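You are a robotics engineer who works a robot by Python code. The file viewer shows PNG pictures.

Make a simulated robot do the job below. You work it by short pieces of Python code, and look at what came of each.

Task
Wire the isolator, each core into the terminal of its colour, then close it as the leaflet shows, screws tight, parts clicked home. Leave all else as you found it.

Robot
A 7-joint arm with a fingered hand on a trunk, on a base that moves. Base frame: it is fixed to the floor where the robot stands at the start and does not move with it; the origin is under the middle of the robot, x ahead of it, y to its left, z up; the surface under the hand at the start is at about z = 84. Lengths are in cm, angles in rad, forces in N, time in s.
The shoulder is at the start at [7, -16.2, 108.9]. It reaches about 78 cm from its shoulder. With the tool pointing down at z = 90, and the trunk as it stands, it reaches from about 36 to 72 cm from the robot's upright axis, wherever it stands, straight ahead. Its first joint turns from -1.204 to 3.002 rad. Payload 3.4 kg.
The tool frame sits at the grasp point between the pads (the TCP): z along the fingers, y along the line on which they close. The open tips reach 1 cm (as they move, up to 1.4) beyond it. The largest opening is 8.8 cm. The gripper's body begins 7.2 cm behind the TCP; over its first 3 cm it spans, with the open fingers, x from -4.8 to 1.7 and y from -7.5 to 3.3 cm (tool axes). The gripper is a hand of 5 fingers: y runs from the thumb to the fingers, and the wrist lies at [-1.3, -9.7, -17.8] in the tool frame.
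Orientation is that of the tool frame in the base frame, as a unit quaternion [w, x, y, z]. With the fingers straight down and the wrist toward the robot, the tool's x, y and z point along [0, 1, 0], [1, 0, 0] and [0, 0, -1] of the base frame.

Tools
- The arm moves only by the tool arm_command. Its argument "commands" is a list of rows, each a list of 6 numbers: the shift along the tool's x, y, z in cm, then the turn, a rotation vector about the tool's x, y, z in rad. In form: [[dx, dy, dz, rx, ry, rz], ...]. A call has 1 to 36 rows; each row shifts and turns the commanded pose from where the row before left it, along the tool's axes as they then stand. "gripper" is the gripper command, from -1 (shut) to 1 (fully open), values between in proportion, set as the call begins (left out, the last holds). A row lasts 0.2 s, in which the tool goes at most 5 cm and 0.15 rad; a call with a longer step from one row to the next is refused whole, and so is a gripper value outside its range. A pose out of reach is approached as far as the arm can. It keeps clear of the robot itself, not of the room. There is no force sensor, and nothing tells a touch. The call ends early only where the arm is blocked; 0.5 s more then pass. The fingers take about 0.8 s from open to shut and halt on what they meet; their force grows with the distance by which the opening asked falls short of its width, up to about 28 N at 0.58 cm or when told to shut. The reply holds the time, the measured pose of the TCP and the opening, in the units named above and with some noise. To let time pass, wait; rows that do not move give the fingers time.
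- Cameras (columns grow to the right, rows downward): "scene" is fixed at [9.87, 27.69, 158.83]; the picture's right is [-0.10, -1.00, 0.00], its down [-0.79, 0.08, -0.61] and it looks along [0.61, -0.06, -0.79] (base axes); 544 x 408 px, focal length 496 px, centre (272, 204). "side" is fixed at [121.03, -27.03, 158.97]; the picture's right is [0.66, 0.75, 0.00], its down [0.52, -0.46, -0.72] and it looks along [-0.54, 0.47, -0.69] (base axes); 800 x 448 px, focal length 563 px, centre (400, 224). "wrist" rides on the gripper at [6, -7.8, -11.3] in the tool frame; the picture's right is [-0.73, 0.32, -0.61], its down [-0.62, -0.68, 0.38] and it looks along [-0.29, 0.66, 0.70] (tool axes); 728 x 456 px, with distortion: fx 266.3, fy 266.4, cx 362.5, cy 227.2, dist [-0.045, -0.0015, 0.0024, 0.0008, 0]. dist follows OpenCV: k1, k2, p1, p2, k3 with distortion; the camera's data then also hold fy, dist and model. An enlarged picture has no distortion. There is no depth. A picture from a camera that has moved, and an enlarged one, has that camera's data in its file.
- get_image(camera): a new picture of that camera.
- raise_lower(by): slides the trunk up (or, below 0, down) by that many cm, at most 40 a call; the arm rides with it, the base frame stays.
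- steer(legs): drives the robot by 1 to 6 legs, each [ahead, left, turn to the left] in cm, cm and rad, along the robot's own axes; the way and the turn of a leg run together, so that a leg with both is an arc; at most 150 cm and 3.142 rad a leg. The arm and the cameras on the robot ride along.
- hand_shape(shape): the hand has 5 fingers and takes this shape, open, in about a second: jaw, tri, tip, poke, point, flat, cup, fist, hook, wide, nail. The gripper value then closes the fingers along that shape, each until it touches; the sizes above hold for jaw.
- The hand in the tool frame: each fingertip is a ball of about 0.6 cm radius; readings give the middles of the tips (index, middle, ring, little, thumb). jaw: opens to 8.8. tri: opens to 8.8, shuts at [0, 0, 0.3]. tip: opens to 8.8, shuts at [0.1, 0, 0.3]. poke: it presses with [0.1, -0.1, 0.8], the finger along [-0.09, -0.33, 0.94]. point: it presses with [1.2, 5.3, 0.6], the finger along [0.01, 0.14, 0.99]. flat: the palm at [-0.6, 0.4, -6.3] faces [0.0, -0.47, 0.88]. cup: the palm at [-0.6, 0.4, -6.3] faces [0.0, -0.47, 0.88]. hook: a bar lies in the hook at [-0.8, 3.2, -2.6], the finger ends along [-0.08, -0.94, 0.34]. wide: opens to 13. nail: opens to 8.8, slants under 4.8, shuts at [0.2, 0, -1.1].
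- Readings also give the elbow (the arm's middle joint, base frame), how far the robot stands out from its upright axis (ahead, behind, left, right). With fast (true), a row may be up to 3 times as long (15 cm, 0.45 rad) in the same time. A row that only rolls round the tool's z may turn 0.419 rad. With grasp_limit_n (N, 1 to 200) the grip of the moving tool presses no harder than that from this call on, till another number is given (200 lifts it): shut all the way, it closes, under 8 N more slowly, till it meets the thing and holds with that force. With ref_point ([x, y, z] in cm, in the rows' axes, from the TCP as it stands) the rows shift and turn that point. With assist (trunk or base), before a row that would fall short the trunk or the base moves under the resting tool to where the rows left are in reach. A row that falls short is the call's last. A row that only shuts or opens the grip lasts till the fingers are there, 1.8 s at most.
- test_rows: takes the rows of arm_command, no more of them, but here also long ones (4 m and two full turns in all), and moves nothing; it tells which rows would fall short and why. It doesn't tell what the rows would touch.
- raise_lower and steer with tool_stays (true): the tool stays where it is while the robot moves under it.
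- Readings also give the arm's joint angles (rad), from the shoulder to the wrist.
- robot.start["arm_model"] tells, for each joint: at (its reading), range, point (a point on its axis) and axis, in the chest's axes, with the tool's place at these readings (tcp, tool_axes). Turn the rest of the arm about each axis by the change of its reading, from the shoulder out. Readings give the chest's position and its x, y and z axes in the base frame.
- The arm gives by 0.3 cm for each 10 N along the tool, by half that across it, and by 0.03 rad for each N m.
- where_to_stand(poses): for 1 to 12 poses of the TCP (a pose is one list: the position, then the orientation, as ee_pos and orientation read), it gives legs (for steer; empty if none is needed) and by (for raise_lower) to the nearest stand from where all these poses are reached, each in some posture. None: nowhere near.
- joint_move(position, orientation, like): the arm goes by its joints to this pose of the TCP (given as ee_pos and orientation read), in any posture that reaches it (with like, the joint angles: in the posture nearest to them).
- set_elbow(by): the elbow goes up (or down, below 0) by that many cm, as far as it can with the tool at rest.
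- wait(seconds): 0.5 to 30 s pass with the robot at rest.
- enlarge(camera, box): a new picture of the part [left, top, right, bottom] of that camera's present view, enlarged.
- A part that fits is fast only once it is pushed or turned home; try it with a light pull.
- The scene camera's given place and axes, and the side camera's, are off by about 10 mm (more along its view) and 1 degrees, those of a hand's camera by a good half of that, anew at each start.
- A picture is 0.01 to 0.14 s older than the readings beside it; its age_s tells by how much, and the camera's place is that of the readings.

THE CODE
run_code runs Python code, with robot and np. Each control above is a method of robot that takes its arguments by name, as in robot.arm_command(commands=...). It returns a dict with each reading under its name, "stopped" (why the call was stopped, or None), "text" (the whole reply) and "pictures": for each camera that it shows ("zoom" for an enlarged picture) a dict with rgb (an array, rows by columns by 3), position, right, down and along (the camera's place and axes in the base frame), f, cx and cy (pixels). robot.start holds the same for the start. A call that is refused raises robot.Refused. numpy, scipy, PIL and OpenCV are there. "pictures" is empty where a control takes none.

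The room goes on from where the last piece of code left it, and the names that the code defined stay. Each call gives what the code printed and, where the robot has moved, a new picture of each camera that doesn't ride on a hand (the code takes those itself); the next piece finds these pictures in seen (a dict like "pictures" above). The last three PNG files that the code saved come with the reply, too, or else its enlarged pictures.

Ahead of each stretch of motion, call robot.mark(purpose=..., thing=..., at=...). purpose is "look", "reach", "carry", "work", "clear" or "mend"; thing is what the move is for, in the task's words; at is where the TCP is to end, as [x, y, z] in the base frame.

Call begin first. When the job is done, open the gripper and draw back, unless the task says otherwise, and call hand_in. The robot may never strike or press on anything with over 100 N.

Request:
begin()

```text
The code runs in /workdir/runs/start0.
time: 0.0
ee_pos: [54.83, 0.48, 111.34]
orientation: [-0.001, 0.707, 0.707, 0.0]
grip_width: 8.76
shape: jaw
fingertips: [[0.55, 4.95, 0.22], [-0.97, 5.03, 0.3], [-2.21, 5.02, -0.01], [-3.51, 4.81, -1.59], [-0.01, -5.02, 0.1]]
joint angles: [2.15, 0.325, -1.707, 1.494, -1.621, 1.41, -1.963]
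elbow: [32.52, -23.06, 124.98]
trunk travel left (down, up): [-57.5, 36.5]
robot x, y, heading: [-0.15, -0.14, -0.002]
stands out: [61.2, 26.1, 26.1, 29.9]
chest position: [0.15, -0.15, 108.93]
chest axes: [[1.0, 0.0, -0.001], [0.0, 1.0, 0.001], [0.001, -0.001, 1.0]]
at 0 s; pictures: scene, side
```

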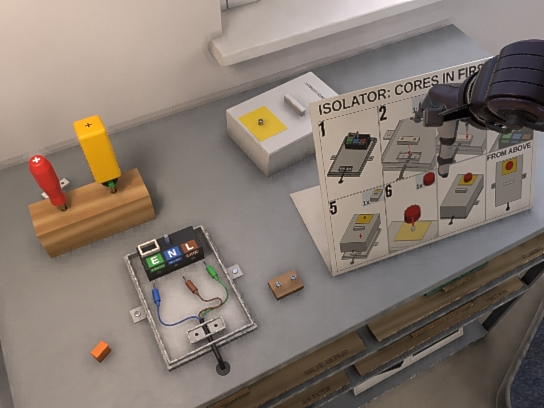

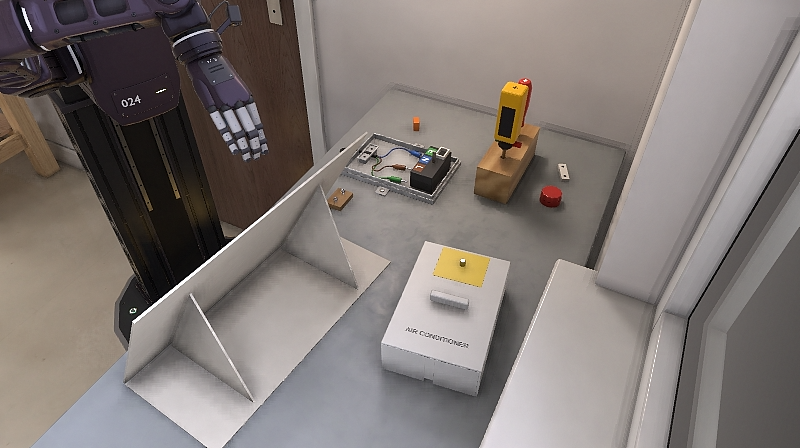

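```python
from PIL import Image
import json
print(robot.start.keys())
print(robot.start['arm_model'])
def save(p,name):
    Image.fromarray(np.asarray(p['rgb']).astype(np.uint8)).save(name)
def zoom(cam,box,name=None):
    r=robot.enlarge(camera=cam,box=box)
    p=r['pictures']['zoom']
    if name: save(p,name)
    return p
p=zoom('scene',[300,50,544,280],'a.png')
print({k:v for k,v in p.items() if k!='rgb'},p['rgb'].shape)
p=zoom('scene',[110,210,270,385],'b.png')
p=zoom('side',[320,60,600,230],'c.png')
```

```text
dict_keys(['stopped', 'text', 'time', 'ee_pos', 'orientation', 'grip_width', 'shape', 'fingertips', 'joint angles', 'elbow', 'trunk travel left (down, up)', 'robot x, y, heading', 'stands out', 'chest position', 'chest axes', 'pictures', 'arm_model'])
{'at': [2.15094, 0.32411, -1.70658, 1.49435, -1.62141, 1.40988, -1.96315], 'range': [[-1.15192, 2.96706], [-0.40143, 2.56563], [-2.56563, 2.56563], [0.03491, 2.51327], [-2.86234, 2.86234], [-1.41372, 1.41372], [-3.00197, 3.00197]], 'point': [[6.9, -9.4, 0.02], [6.9, -16.06, 0.02], [14.24, -19.01, 4.85], [32.34, -23.2, 16.28], [37.84, -16.69, 18.57], [44.9, -0.49, 20.32], [48.21, -0.5, 15.93]], 'axis': [[0.0, -1.0, 0.001], [0.5489, -0.0008, -0.8359], [0.7924, -0.3179, 0.5207], [-0.5078, 0.1291, 0.8517], [0.3976, 0.9122, 0.0987], [-0.7375, 0.3817, -0.5571], [0.6025, -0.0006, -0.7981]], 'slides': [False, False, False, False, False, False, False], 'tcp': [54.6, 0.75, 2.55], 'tool_axes': [[-0.0003, 1.0, -0.0009], [1.0, 0.0003, 0.0009], [0.0009, -0.0009, -1.0]]}
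{'position': array([  9.87,  27.69, 158.83]), 'right': array([-0.0957, -0.9954,  0.    ]), 'down': array([-0.7867,  0.0757, -0.6127]), 'along': array([ 0.6099, -0.0586, -0.7903]), 'f': 879.8, 'cx': 61.5, 'cy': 273.2, 'age_s': 0.092} (408, 544, 3)
at 0 s; pictures: a.png, b.png, c.png
```

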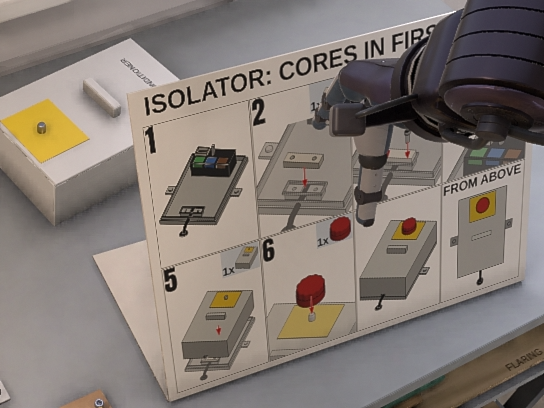

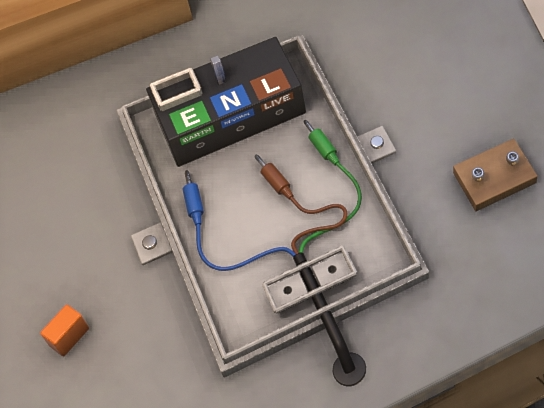

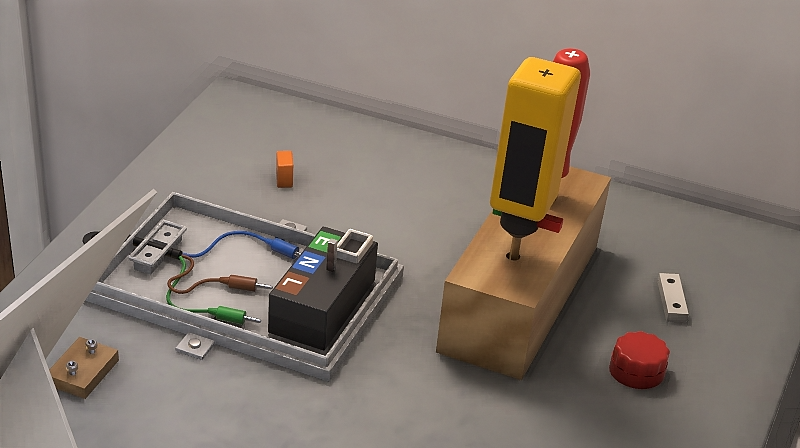

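```python
p=zoom('scene',[310,100,430,190],'a.png')
p=zoom('scene',[420,90,544,183],'b.png')
p=zoom('scene',[320,170,460,275],'c.png')
```

```text
at 0 s; pictures: a.png, b.png, c.png
```

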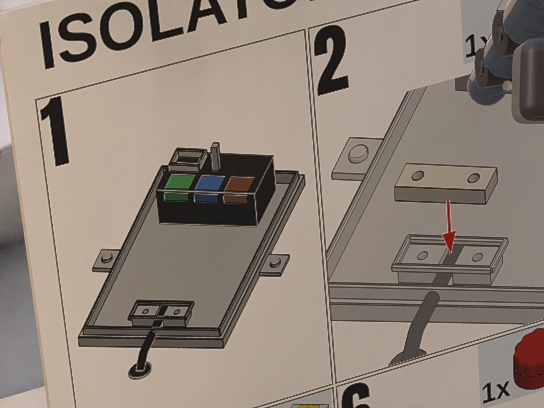

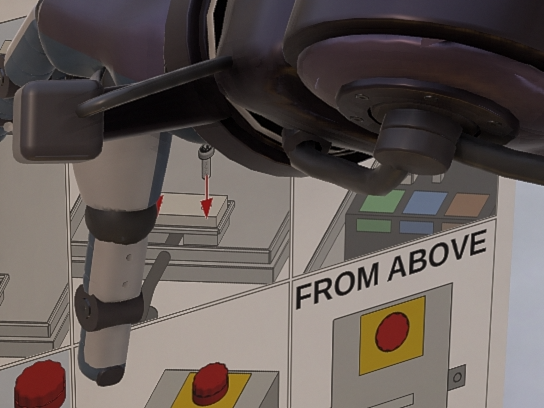

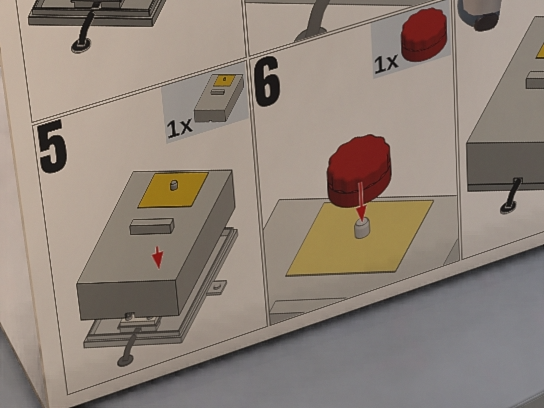

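```python
r=robot.get_image(camera='wrist')
p=r['pictures']['wrist'];save(p,'a.png')
print({k:v for k,v in p.items() if k!='rgb'})
p=zoom('scene',[10,105,190,260],'b.png')
p=zoom('side',[460,70,590,220],'c.png')
```

```text
{'position': array([ 47.07,   6.63, 122.75]), 'right': array([ 0.3237, -0.7265,  0.6061]), 'down': array([-0.6819, -0.6232, -0.3829]), 'along': array([ 0.6559, -0.2893, -0.6971]), 'f': 266.3, 'cx': 362.5, 'cy': 227.2, 'fy': 266.4, 'dist': array([-0.045 , -0.0015,  0.0024,  0.0008,  0.    ]), 'model': 'radial', 'age_s': 0.016}
at 0 s; pictures: a.png, b.png, c.png
```

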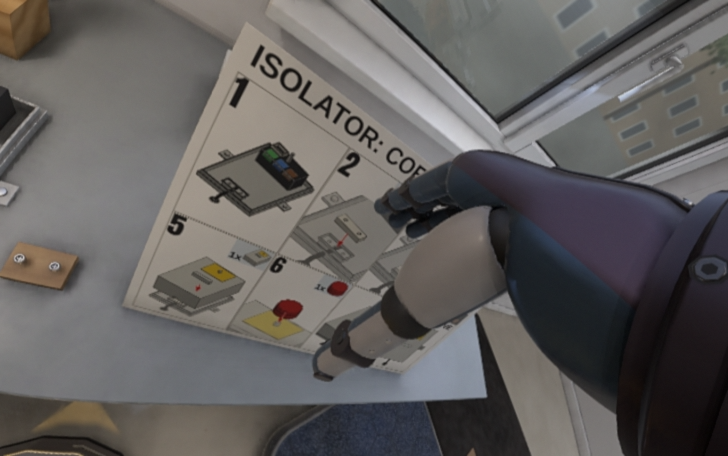

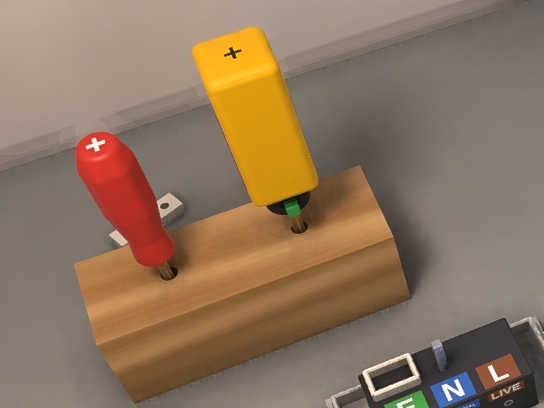

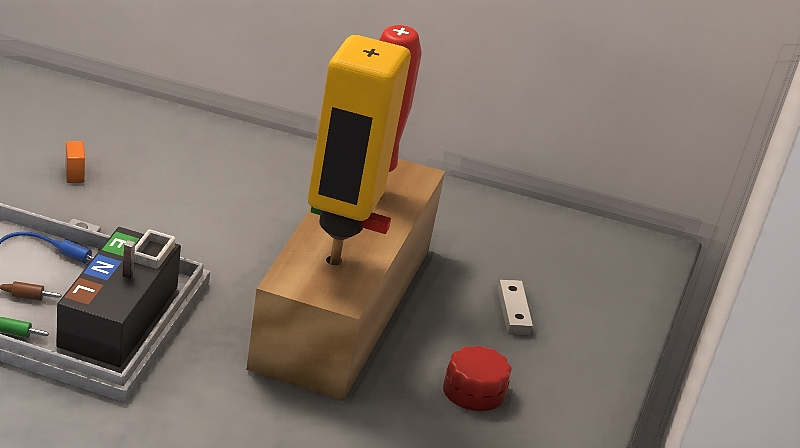

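```python
import cv2, pickle
Z={}
def zs(key,cam,box,name=None):
    Z[key]=zoom(cam,box,name); Z[key]['cam']=cam
    return Z[key]
def big(key,name,s=2,crop=None,grid=True):
    im=np.asarray(Z[key]['rgb']).astype(np.uint8)
    x0,y0=0,0
    if crop: 
        x0,y0,x1,y1=crop; im=im[y0:y1,x0:x1]
    im=cv2.resize(im,None,fx=s,fy=s,interpolation=cv2.INTER_CUBIC)
    Image.fromarray(im).save(name)
zs('s_block','scene',[130,222,222,291]);big('s_block','a.png')
zs('s_clamp','scene',[160,290,252,359]);big('s_clamp','b.png')
zs('d_base','side',[335,125,468,200]);big('d_base','c.png',s=1.5)
for k in Z: print(k,{a:b for a,b in Z[k].items() if a in('f','cx','cy')})
```

```text
s_block {'f': 2932.8, 'cx': 839.7, 'cy': -106.4}
s_clamp {'f': 2932.8, 'cx': 662.3, 'cy': -508.5}
d_base {'f': 3362.6, 'cx': 391.0, 'cy': 591.4}
at 0 s; pictures: a.png, b.png, c.png
```

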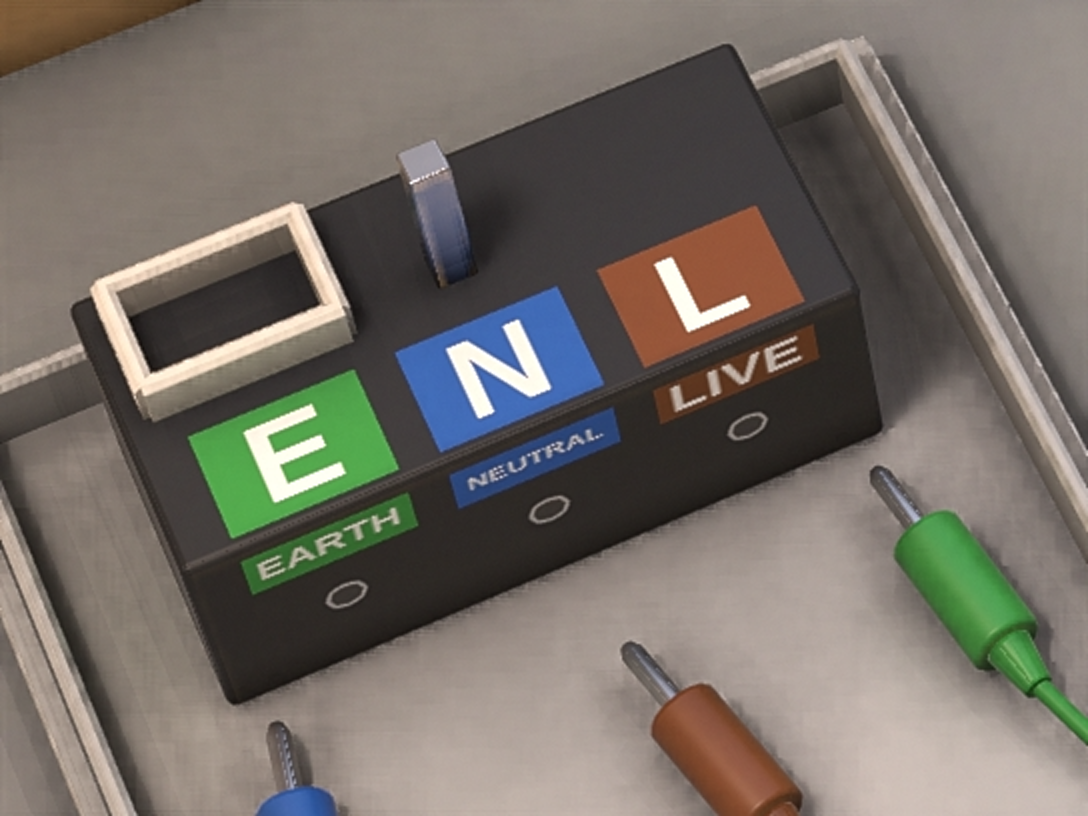

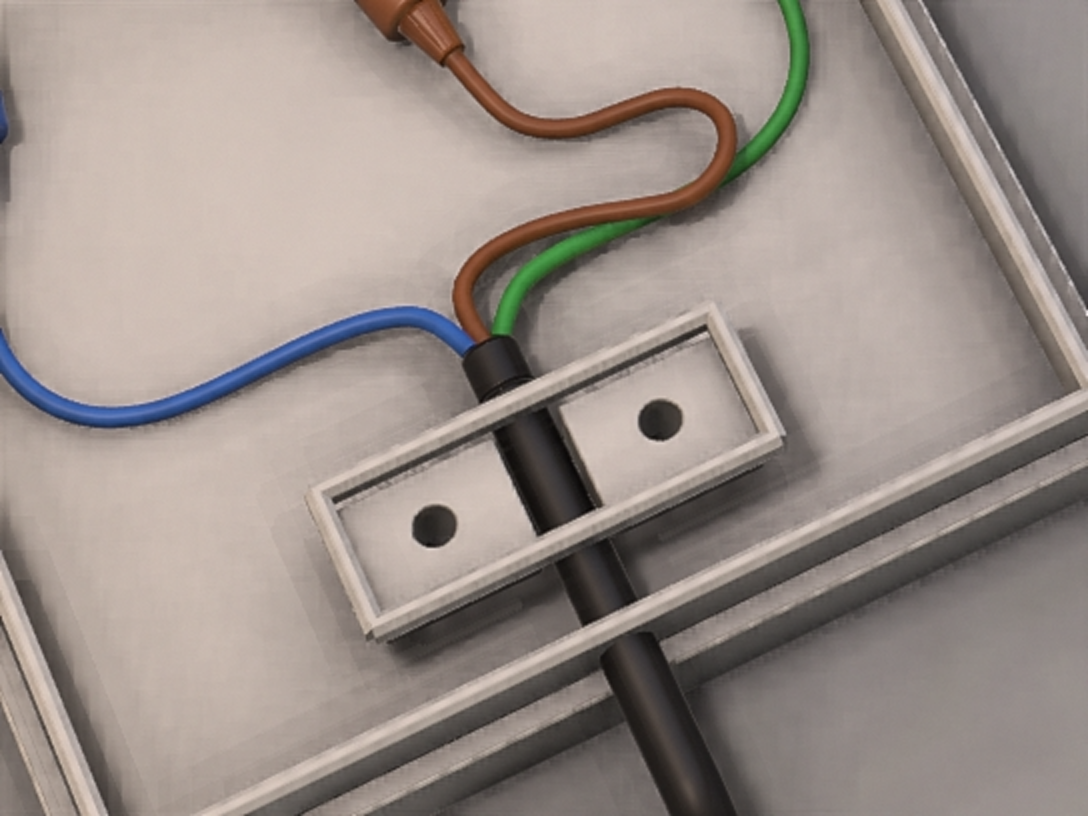

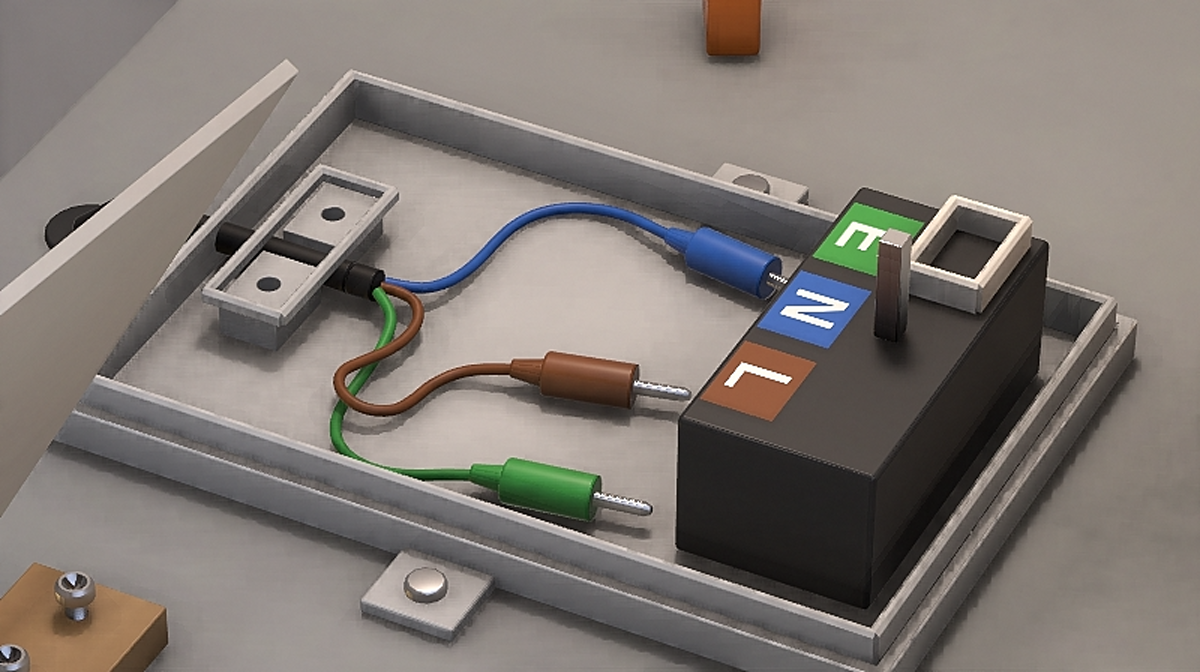

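```python
zs('s_screws','scene',[222,245,314,314]);big('s_screws','a.png')
zs('s_cover','scene',[222,70,362,175]);big('s_cover','b.png')
zs('d_cover','side',[310,235,590,400]);big('d_cover','c.png',s=1.5)
```

```text
at 0 s; pictures: a.png, b.png, c.png
```

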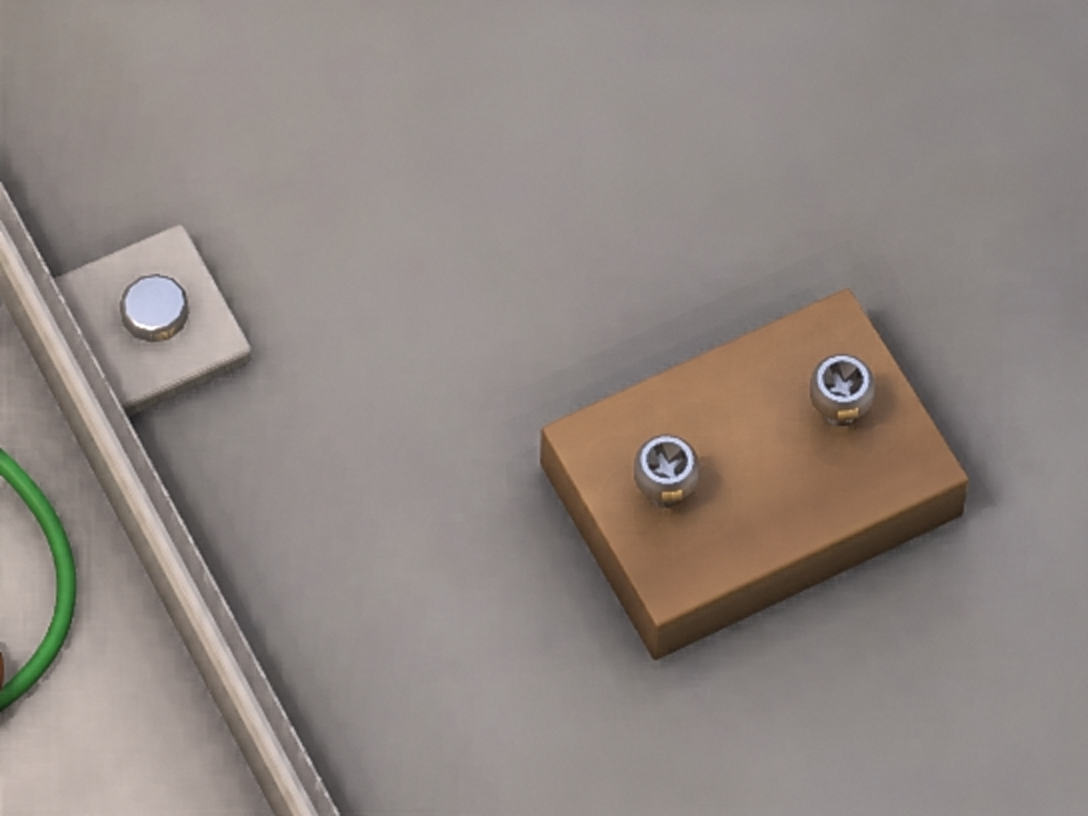

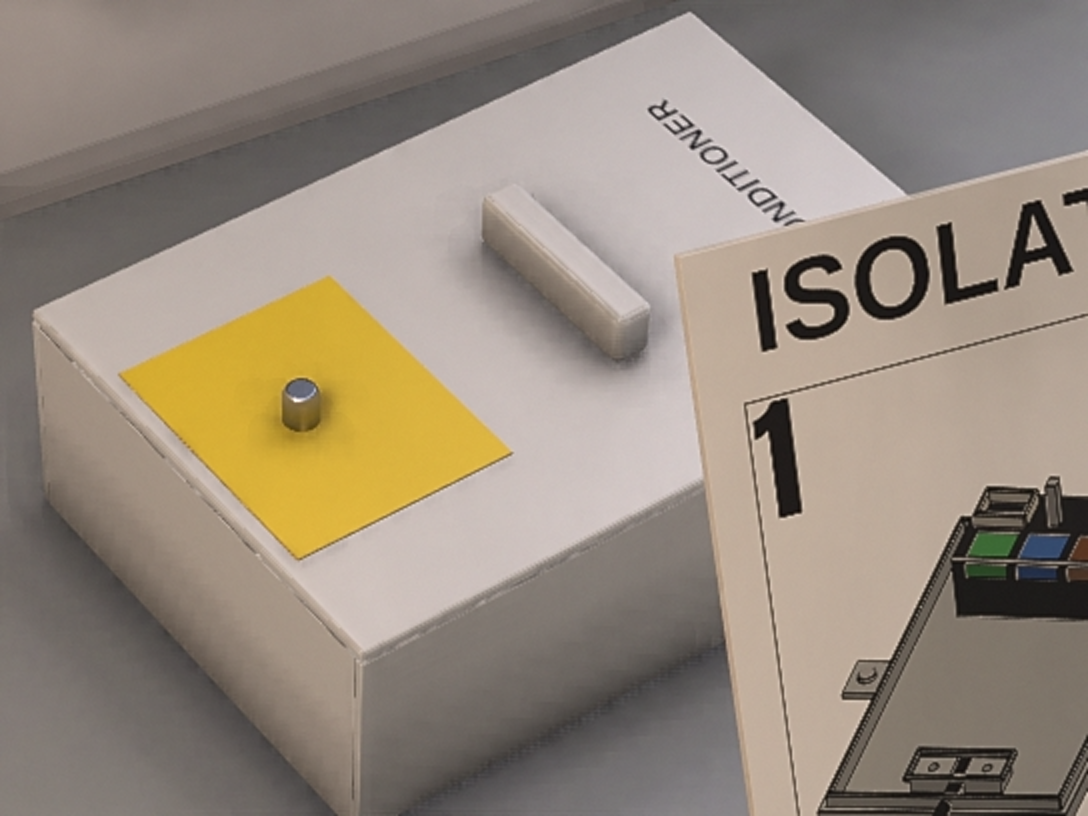

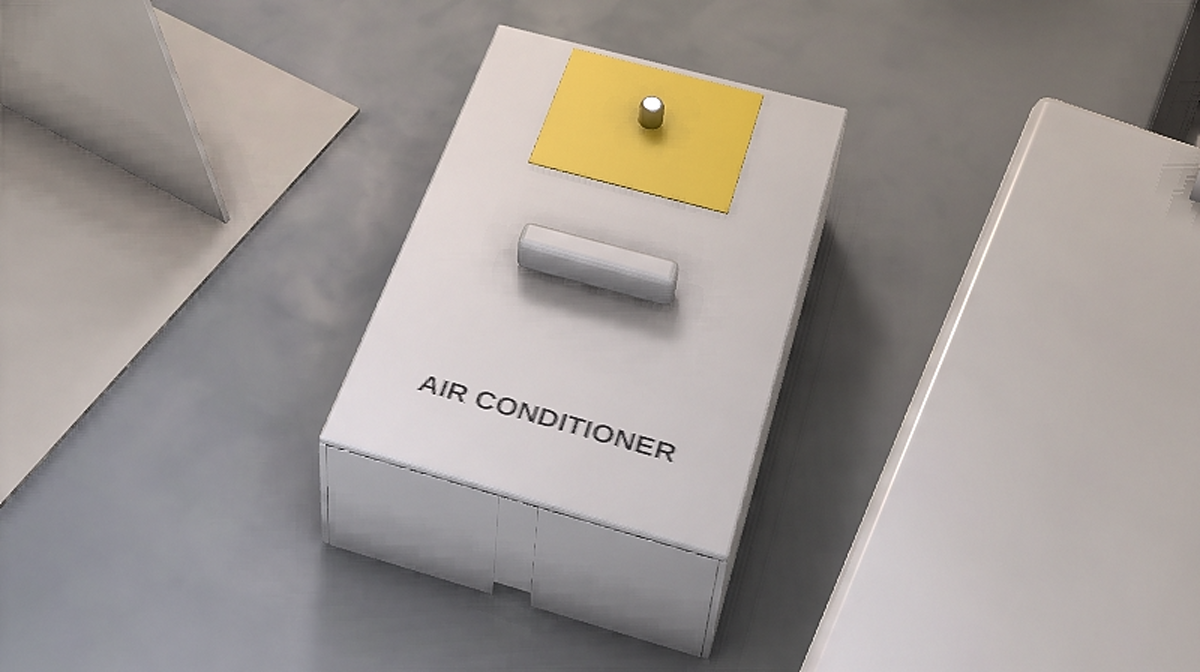

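```python
zs('s_fuse','scene',[70,300,162,369]);big('s_fuse','a.png')
zs('d_knob','side',[470,145,603,220]);big('d_knob','b.png',s=1.5)
zs('d_drv','side',[410,72,570,162]);big('d_drv','c.png',s=1.5)
```

```text
at 0 s; pictures: a.png, b.png, c.png
```

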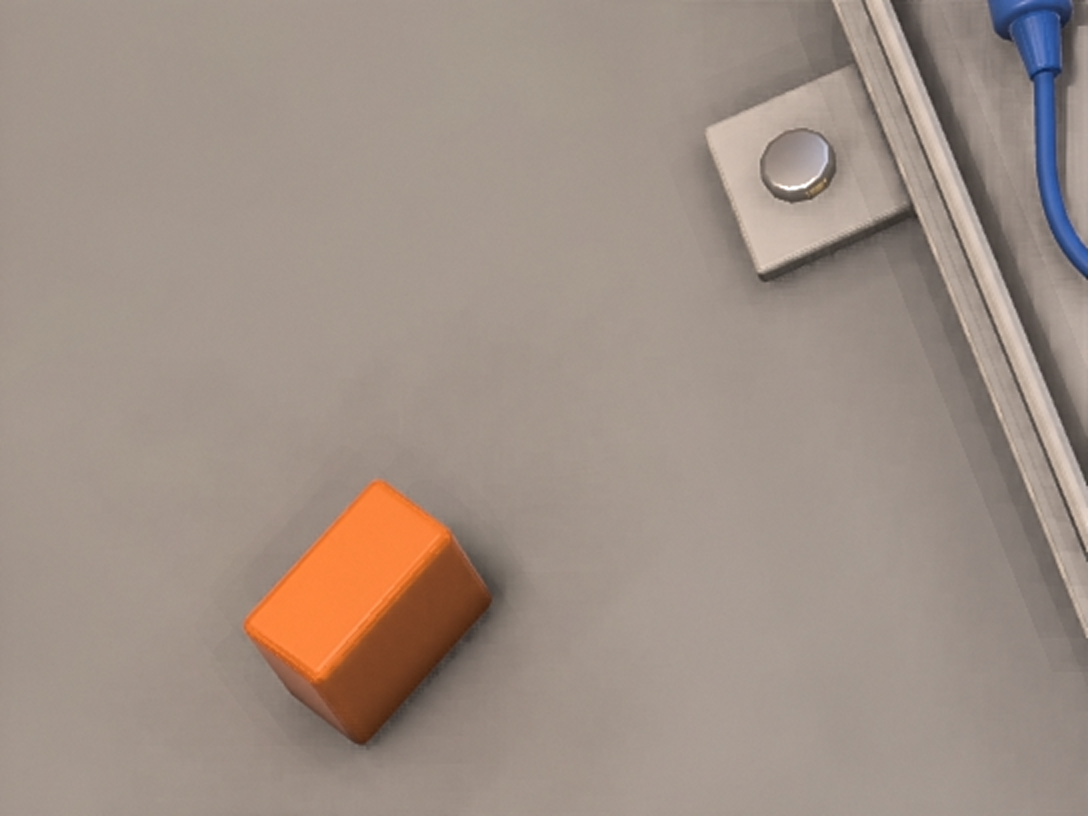

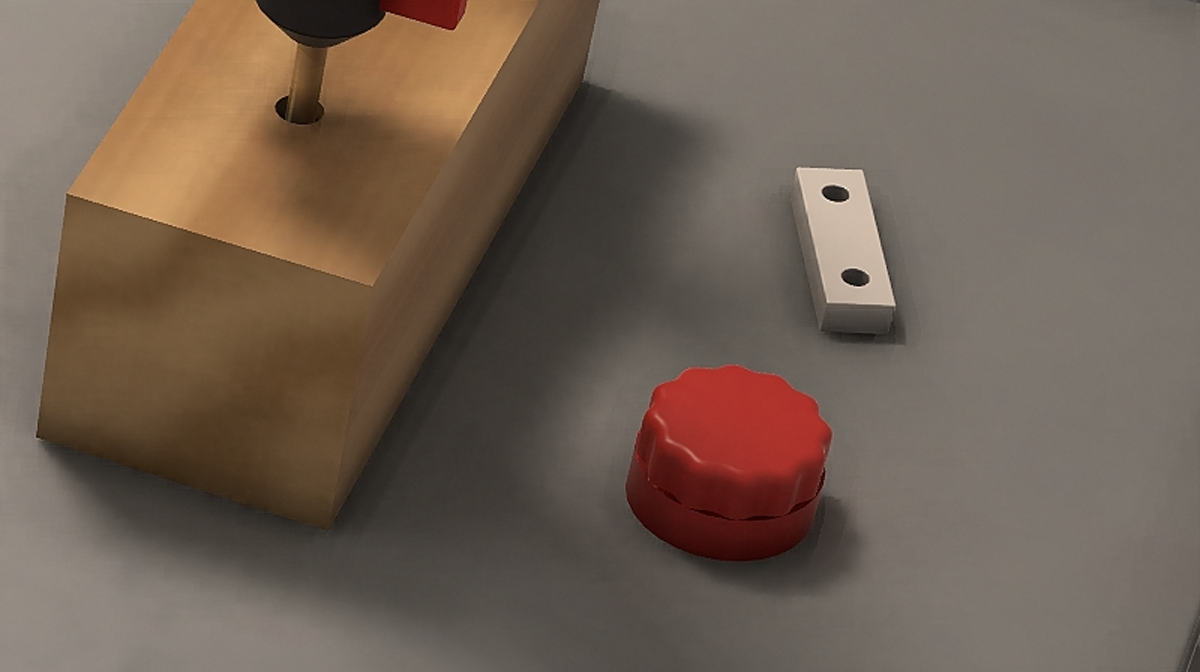

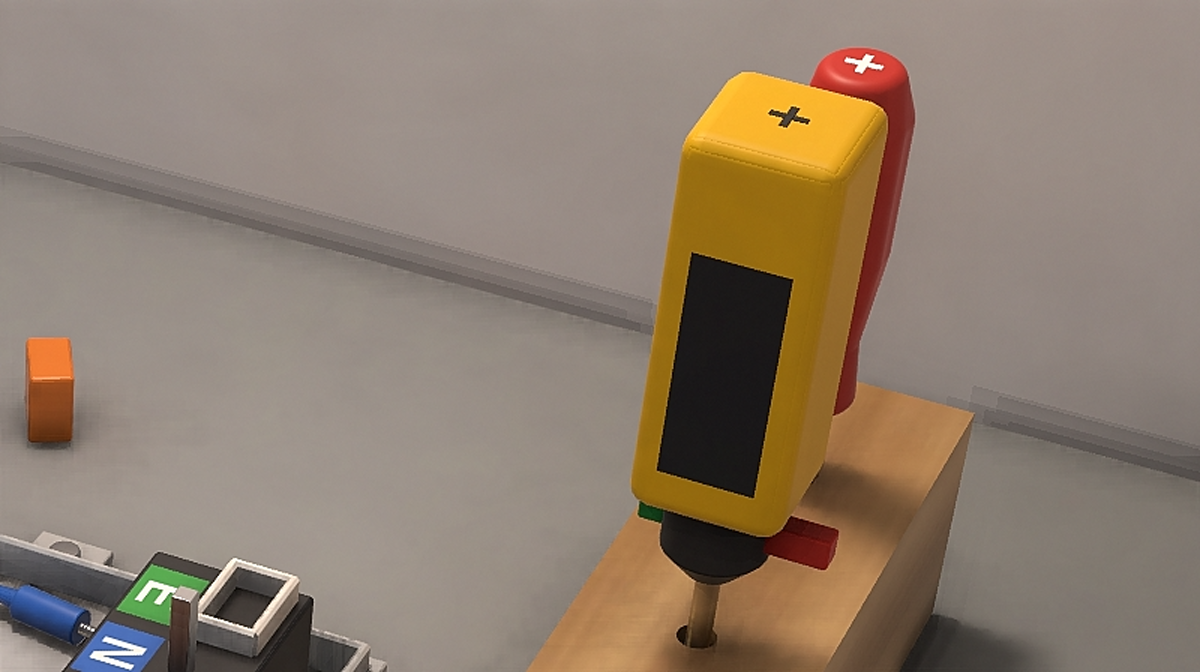

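```python
from scipy.spatial.transform import Rotation as Rot
from scipy.optimize import least_squares
np.set_printoptions(precision=3,suppress=True,linewidth=160)
zs('s_drv','scene',[10,105,190,260]);big('s_drv','a.png')
P0=robot.start['pictures']
CAM0={}
for c in('scene','side'):
    p=P0[c];R=np.array([p['right'],p['down'],p['along']]).T
    U,_,Vt=np.linalg.svd(R);CAM0[c]=(np.array(p['position'],float),U@Vt)
CAM=dict(CAM0)
def nrm(key,u,v,s):
    p=Z[key];return np.array([(u/s-p['cx'])/p['f'],(v/s-p['cy'])/p['f']])
def S(key,u,v,s=2): return ('scene',nrm(key,u,v,s))
def D(key,u,v,s=1.5): return ('side',nrm(key,u,v,s))
def ray(o,cam=None):
    cam=cam or CAM
    c,R=cam[o[0]];d=R@np.array([o[1][0],o[1][1],1.]);return c,d/np.linalg.norm(d)
def tri(*obs,cam=None):
    A=np.zeros((3,3));b=np.zeros(3);rs=[ray(o,cam) for o in obs]
    for c,d in rs:
        M=np.eye(3)-np.outer(d,d);A+=M;b+=M@c
    X=np.linalg.solve(A,b)
    e=max(np.linalg.norm(np.cross(X-c,d)) for c,d in rs)
    return X,e
def onz(o,z):
    c,d=ray(o);return c+d*(z-c[2])/d[2]
PT={
'L_TL':(S('s_block',598,269),D('d_base',816,362)),
'L_TR':(S('s_block',756,206),D('d_base',773,421)),
'L_BR':(S('s_block',804,301),D('d_base',702,399)),
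'L_BL':(S('s_block',643,367),D('d_base',744,341)),
'N_TL':(S('s_block',396,351),D('d_base',871,289)),
'N_TR':(S('s_block',558,287),D('d_base',829,347)),
'N_BR':(S('s_block',603,384),D('d_base',758,326)),
'N_BL':(S('s_block',439,452),D('d_base',800,270)),
'E_BL':(S('s_block',231,538),D('d_base',853,202)),
'E_BR':(S('s_block',399,469),D('d_base',813,256)),
'spindle':(S('s_block',424,161),D('d_base',896,239)),
'holeL':(S('s_clamp',434,526),D('d_base',333,213)),
'holeR':(S('s_clamp',660,420),D('d_base',268,284)),
'gtip':(S('s_block',878,472),D('d_base',650,509)),
'btip':(S('s_block',629,648),D('d_base',688,394)),
'rivR':(S('s_screws',154,304),D('d_base',426,580)),
'scr1':(S('s_screws',667,460),D('d_base',74,582)),
'scr2':(S('s_screws',842,378),D('d_base',9,654)),
'y1':(S('s_cover',119,375),D('d_cover',763,95)),
'y2':(S('s_cover',329,276),D('d_cover',728,212)),
'y3':(S('s_cover',512,453),D('d_cover',529,162)),
'y4':(S('s_cover',300,558),D('d_cover',573,48)),
'stud':(S('s_cover',301,389),D('d_cover',652,104)),
'cvFR':(S('s_cover',689,12),D('d_cover',727,557)),
'drv':(S('s_drv',467,105),D('d_drv',789,117)),
'red':(S('s_drv',191,290),D('d_drv',864,64)),
'blk1':(S('s_drv',722,332),D('d_knob',372,287)),
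'blk2':(S('s_drv',150,528),D('d_drv',973,413)),
}
for k,v in PT.items():
    X,e=tri(*v);print(k,X,round(e,3))
```

```text
L_TL [56.399 37.668 88.221] 1.156
L_TR [57.32  35.46  88.187] 1.122
L_BR [55.67  34.794 88.153] 1.109
L_BL [54.722 37.004 88.173] 1.168
N_TL [55.248 40.471 88.262] 1.16
N_TR [56.171 38.255 88.207] 1.131
N_BR [54.512 37.59  88.171] 1.136
N_BL [53.575 39.812 88.178] 1.175
E_BL [52.43  42.598 88.186] 1.199
E_BR [53.369 40.382 88.174] 1.148
spindle [56.664 39.724 90.848] 1.13
holeL [41.605 35.389 85.152] 1.116
holeR [42.822 32.391 85.141] 1.113
gtip [54.813 34.081 84.779] 1.146
btip [52.2   37.631 84.78 ] 1.176
rivR [52.933 28.908 84.24 ] 1.12
scr1 [49.066 21.865 85.523] 1.065
scr2 [50.131 19.271 85.552] 1.053
y1 [83.796 26.543 90.724] 1.144
y2 [87.101 20.875 90.762] 1.099
y3 [80.211 16.833 90.672] 1.067
y4 [76.904 22.475 90.733] 1.084
stud [81.812 22.017 91.736] 1.108
cvFR [97.401  9.808 90.636] 1.101
drv [ 66.875  49.048 106.562] 1.102
red [ 63.202  57.087 103.504] 1.199
blk1 [72.026 45.423 90.809] 1.208
blk2 [64.894 63.169 90.869] 1.384
at 0 s; pictures: a.png
```

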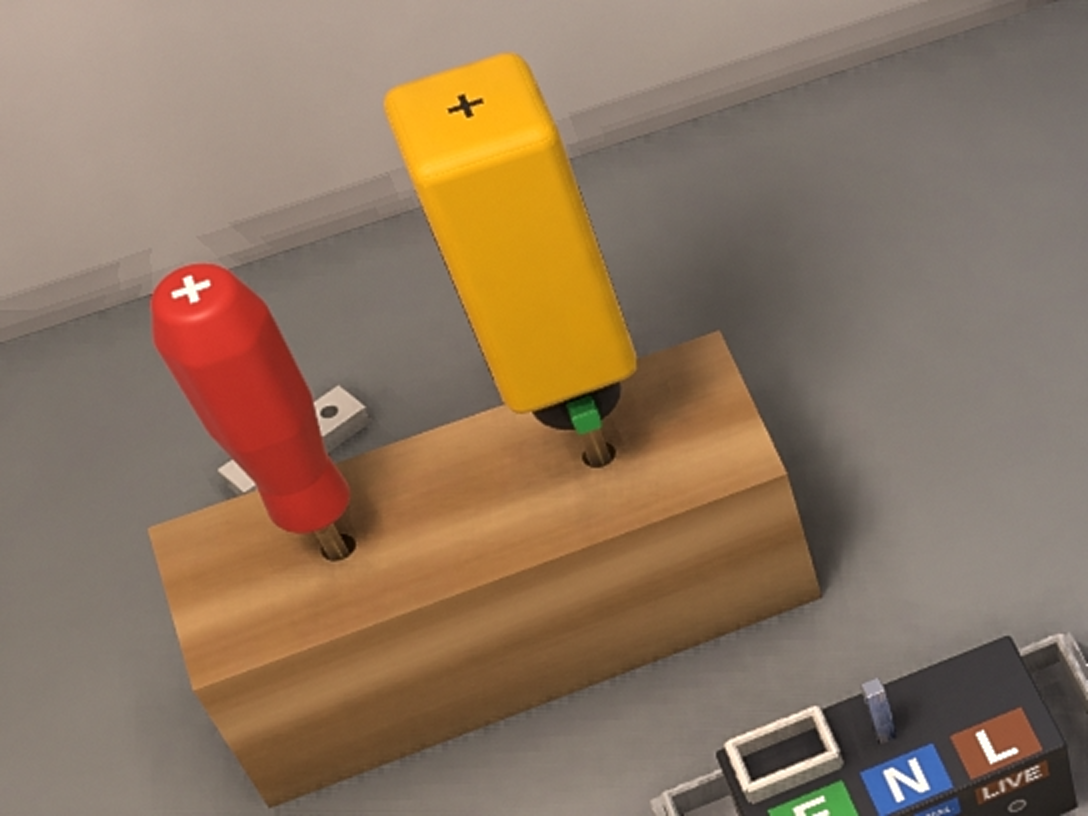

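```python
zs('d_hand','side',[170,90,303,165]);big('d_hand','a.png',s=1.5)
zs('s_hand','scene',[400,90,512,184]);big('s_hand','b.png')
zs('d_all','side',[0,0,400,224]);big('d_all','c.png',s=1.5)
def q2R(q): return Rot.from_quat([q[1],q[2],q[3],q[0]]).as_matrix()
def proj(cam,X,camd=None):
    c,R=(camd or CAM)[cam];v=R.T@(np.asarray(X,float)-c);return v[:2]/v[2]
def pix(key,X,s):
    p=Z[key];n=proj(p['cam'],X);return np.array([n[0]*p['f']+p['cx'],n[1]*p['f']+p['cy']])*s
st=robot.start
Rt=q2R(st['orientation']);pt=np.array(st['ee_pos'])
for t in st['fingertips']:
    X=pt+Rt@np.array(t);print(X,pix('d_hand',X,1.5),pix('s_hand',X,2))
```

```text
[ 59.78    1.03  111.114] [854.283 539.263] [290.848 245.709]
[ 59.86   -0.49  111.032] [773.727 584.131] [379.647 240.019]
[ 59.85  -1.73 111.34] [699.915 599.778] [459.566 221.128]
[ 59.642  -3.032 112.918] [597.819 544.482] [571.047 149.798]
[ 49.81    0.47  111.247] [511.121 277.625] [523.376 696.588]
at 0 s; pictures: a.png, b.png, c.png
```

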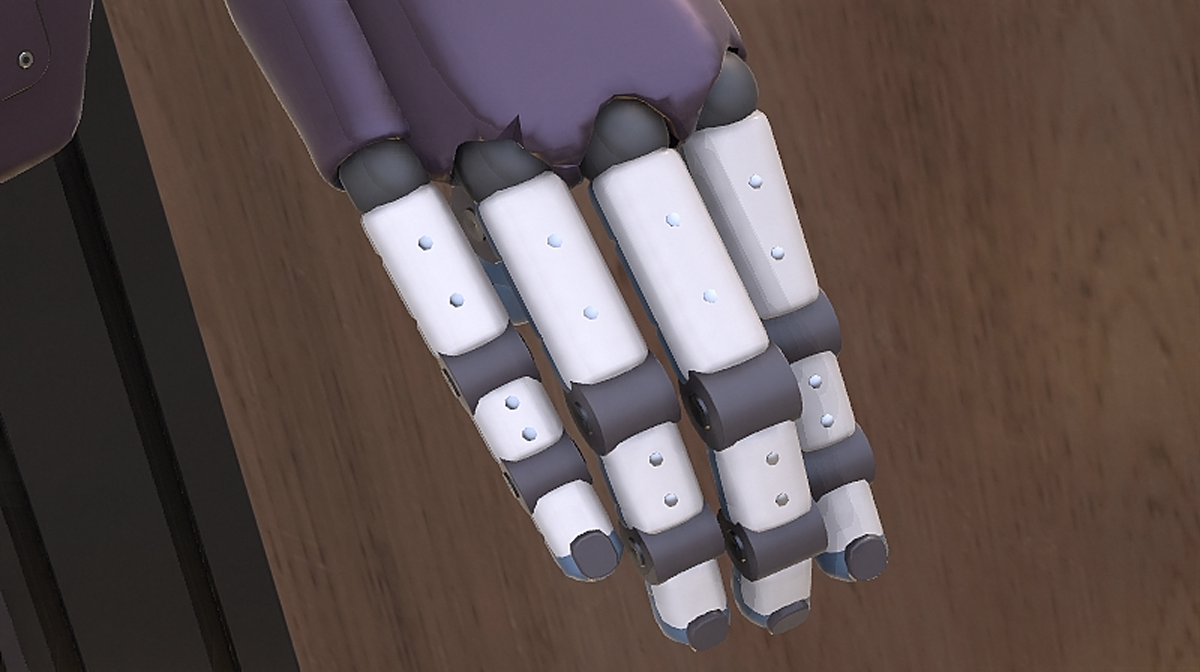

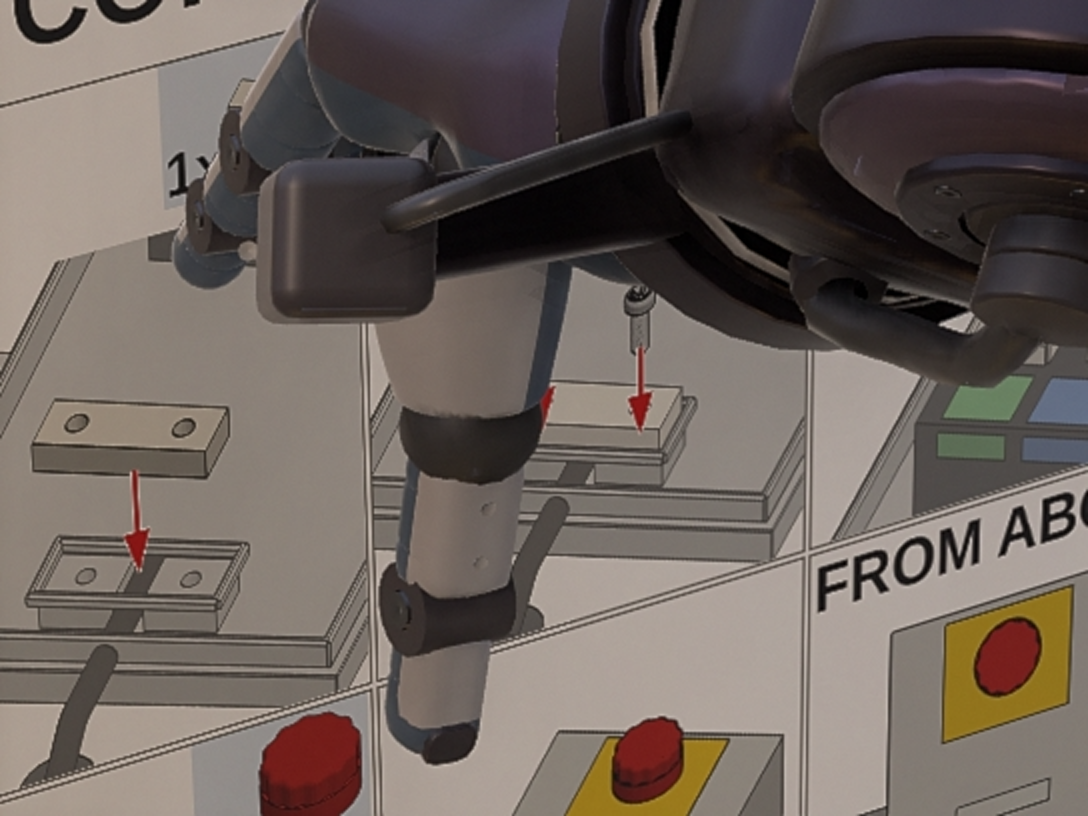

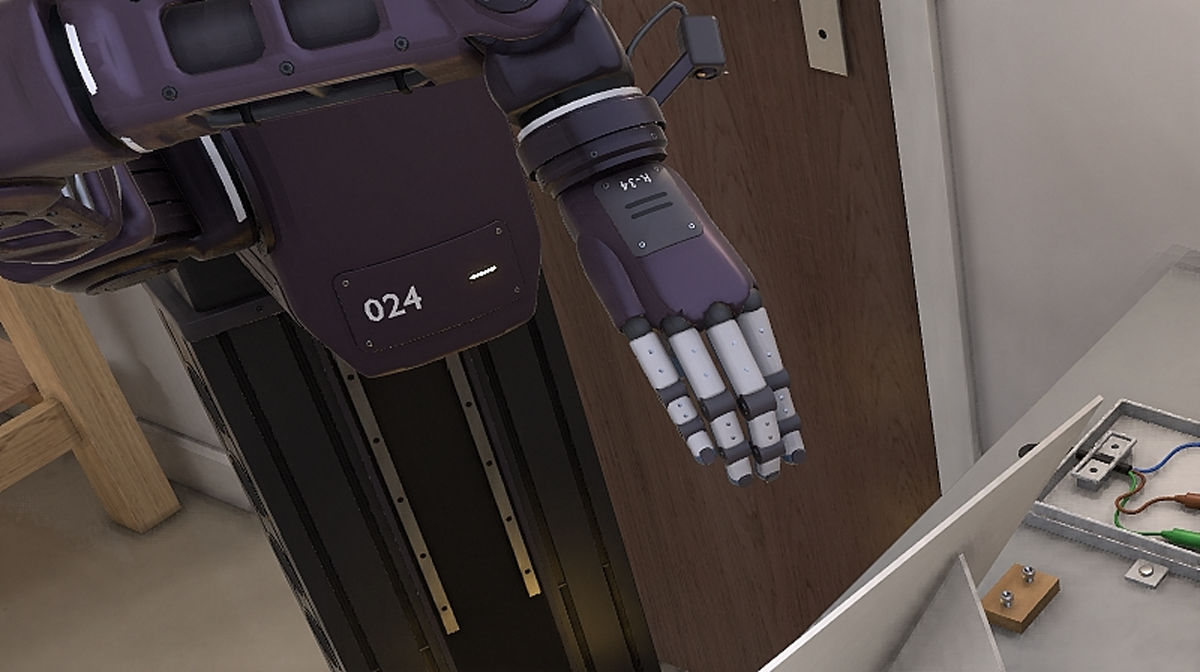

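```python
PT['blk3']=(S('s_drv',787,473),D('d_knob',67,194))
PT['blk3b']=(S('s_drv',820,597),D('d_knob',37,437))
PT['drvhole']=(S('s_drv',599,454),D('d_knob',299,109))
PT['barh1']=(S('s_drv',330,412),D('d_knob',855,277))
PT['barc1']=(S('s_drv',340,386),D('d_knob',895,306))
PT['barc2']=(S('s_drv',367,406),D('d_knob',826,304))
PT['barc3']=(S('s_drv',219,471),D('d_knob',796,168))
PT['scb1']=(S('s_screws',541,430),D('d_base',166,607))
PT['scb1b']=(S('s_screws',541,462),D('d_base',167,642))
PT['scb2']=(S('s_screws',657,626),D('d_base',35,563))
PT['tabR1']=(S('s_screws',181,225),D('d_base',452,631))
PT['tabR2']=(S('s_screws',251,350),D('d_base',361,600))
PT['tabL1']=(S('s_fuse',705,130),D('d_base',808,187))
del PT['blk2']
ZG={'lab':['L_TL','L_TR','L_BR','L_BL','N_TL','N_TR','N_BR','N_BL','E_BL','E_BR'],
 'yel':['y1','y2','y3','y4'],'blk':['blk1','blk3','drvhole'],'tab':['blk3b','scb1b'],'hole':['holeL','holeR'],'bar':['barh1','barc1','barc2','barc3'],'tabs':['tabR1','tabR2','tabL1']}
VP=[('blk3','blk3b')]
FT=[pt+Rt@np.array(t) for t in st['fingertips']]
KNOWN=[(FT[0],D('d_hand',848,552),0.15),(FT[1],D('d_hand',768,600),0.15),(FT[2],D('d_hand',693,615),0.15),(FT[3],D('d_hand',587,552),0.15),
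       (FT[0],S('s_hand',208,255),0.15),(FT[4],S('s_hand',430,724),0.15)]
def mkcam(x):
    return {c:(CAM0[c][0]+x[6*i:6*i+3],Rot.from_rotvec(x[6*i+3:6*i+6]).as_matrix()@CAM0[c][1]) for i,c in enumerate(('scene','side'))}
def BA(verbose=True):
    global CAM,XP
    names=list(PT);X0=np.array([tri(*PT[n])[0] for n in names])
    def res(x):
        cam=mkcam(x);X=dict(zip(names,x[12:].reshape(-1,3)));r=[]
        for i in range(2): r+=list(x[6*i:6*i+3]/1.0)+list(x[6*i+3:6*i+6]/0.015)
        for n in names:
            for o in PT[n]: r+=list((proj(o[0],X[n],cam)-o[1])/0.0003)
        for g in ZG.values():
            z=np.array([X[n][2] for n in g]);r+=list((z-z.mean())/0.01)
        for a,b in VP: r+=list((X[a]-X[b])[:2]/0.02)
        for Xk,o,s in KNOWN:
            r+=list((proj(o[0],Xk,cam)-o[1])*np.linalg.norm(Xk-cam[o[0]][0])/s)
        return np.array(r)
    sol=least_squares(res,np.r_[np.zeros(12),X0.ravel()],loss='soft_l1',x_scale='jac')
    CAM=mkcam(sol.x);XP=dict(zip(names,sol.x[12:].reshape(-1,3)))
    if verbose: print(sol.x[:12],sol.cost, sol.fun[-2*len(KNOWN):])
    return sol
sol=BA()
for k,v in PT.items():
    X,e=tri(*v);print(k,X,round(e,3))
```

```text
[ 0.423 -0.245 -0.442 -0.024  0.004 -0.001  0.178  0.057 -0.054  0.007  0.001  0.004] 53.848991400153686 [-0.066  0.136 -0.165 -0.277 -0.053 -0.267  0.398  0.481 -0.114  0.676  0.21  -0.717]
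L_TL [56.338 36.49  88.831] 0.006
L_TR [57.256 34.311 88.801] 0.015
L_BR [55.62  33.65  88.781] 0.017
L_BL [54.675 35.831 88.795] 0.029
N_TL [55.19  39.253 88.867] 0.007
N_TR [56.11  37.067 88.818] 0.023
N_BR [54.465 36.408 88.794] 0.006
N_BL [53.532 38.599 88.798] 0.019
E_BL [52.392 41.345 88.803] 0.025
E_BR [53.326 39.16  88.794] 0.011
spindle [56.595 38.551 91.405] 0.005
holeL [41.683 34.173 85.932] 0.006
holeR [42.891 31.22  85.919] 0.017
gtip [54.773 32.905 85.471] 0.016
btip [52.175 36.404 85.474] 0.0
rivR [52.92  27.789 84.972] 0.009
scr1 [49.1   20.84  86.283] 0.006
scr2 [50.163 18.276 86.314] 0.0
y1 [83.6   25.532 91.238] 0.008
y2 [86.908 19.917 91.307] 0.013
y3 [80.073 15.917 91.251] 0.006
y4 [76.763 21.507 91.284] 0.006
stud [81.648 21.062 92.264] 0.019
cvFR [97.184  8.941 91.261] 0.008
drv [ 66.732  47.972 106.775] 0.004
red [ 63.064  55.856 103.736] 0.008
blk1 [71.839 44.198 91.256] 0.036
blk3 [65.404 41.633 91.275] 0.008
blk3b [65.425 41.651 84.337] 0.03
drvhole [66.656 47.77  91.298] 0.015
barh1 [74.506 59.426 85.217] 0.015
barc1 [75.756 59.276 85.197] 0.021
barc2 [74.68  58.136 85.213] 0.003
barc3 [71.23  62.117 85.584] 0.554
scb1 [50.219 22.481 85.364] 0.006
scb1b [50.243 22.445 84.37 ] 0.011
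scb2 [47.067 21.169 85.353] 0.005
tabR1 [54.38  27.334 84.659] 0.009
tabR2 [52.227 26.448 84.672] 0.007
tabL1 [47.123 44.931 84.648] 0.006
at 0 s; pictures: none, as the robot has not moved
```

```python
del PT['barc3'];ZG['bar'].remove('barc3')
sol=BA()
zs('s_plugs','scene',[142,252,234,321]);big('s_plugs','a.png')
zs('s_front','scene',[150,315,274,408]);big('s_front','b.png')
zs('d_far','side',[380,70,660,227]);big('d_far','c.png',s=1.5)
v=XP['E_BL']-XP['L_BR'];print(v,np.linalg.norm(v),np.degrees(np.arctan2(-v[0],v[1])))
v=XP['holeL']-XP['holeR'];print(v,np.linalg.norm(v),np.degrees(np.arctan2(-v[0],v[1])))
v=XP['spindle']-(XP['holeL']+XP['holeR'])/2;print(v,np.degrees(np.arctan2(v[1],v[0])))
for k in XP: print(k,XP[k])
```

```text
[ 0.475 -0.33  -0.405 -0.023  0.004 -0.001  0.184  0.014 -0.03   0.007  0.001  0.004] 14.14398047185625 [-0.1    0.138 -0.192 -0.274 -0.074 -0.262  0.383  0.492 -0.156  0.619  0.175 -0.719]
[-3.207  7.719  0.002] 8.35858569287303 22.560798577664006
[-1.207  2.952  0.001] 3.1887871265749106 22.232531244746713
[14.314  5.842  5.481] 22.201997573253696
L_TL [56.373 36.511 88.802]
L_TR [57.278 34.32  88.8  ]
L_BR [55.637 33.655 88.798]
L_BL [54.707 35.855 88.8  ]
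N_TL [55.24  39.276 88.803]
N_TR [56.137 37.078 88.801]
N_BR [54.49  36.42  88.799]
N_BL [53.564 38.622 88.8  ]
E_BL [52.43  41.374 88.8  ]
E_BR [53.352 39.172 88.799]
spindle [56.626 38.563 91.401]
holeL [41.709 34.197 85.92 ]
holeR [42.915 31.245 85.919]
gtip [54.794 32.92  85.46 ]
btip [52.201 36.425 85.466]
rivR [52.938 27.804 84.96 ]
scr1 [49.115 20.857 86.274]
scr2 [50.175 18.291 86.303]
y1 [83.618 25.534 91.246]
y2 [86.929 19.932 91.251]
y3 [80.085 15.921 91.246]
y4 [76.781 21.517 91.25 ]
stud [81.665 21.067 92.243]
cvFR [97.193  8.944 91.216]
drv [ 66.781  47.968 106.785]
red [ 63.116  55.86  103.745]
blk1 [71.864 44.195 91.27 ]
blk3 [65.445 41.654 91.271]
blk3b [65.448 41.659 84.351]
drvhole [66.703 47.798 91.273]
barh1 [74.555 59.457 85.2  ]
barc1 [75.8   59.298 85.198]
barc2 [74.728 58.169 85.2  ]
scb1 [50.233 22.496 85.353]
scb1b [50.261 22.466 84.352]
scb2 [47.081 21.184 85.344]
tabR1 [54.397 27.349 84.649]
tabR2 [52.246 26.465 84.65 ]
tabL1 [47.151 44.955 84.649]
at 0 s; pictures: a.png, b.png, c.png
```

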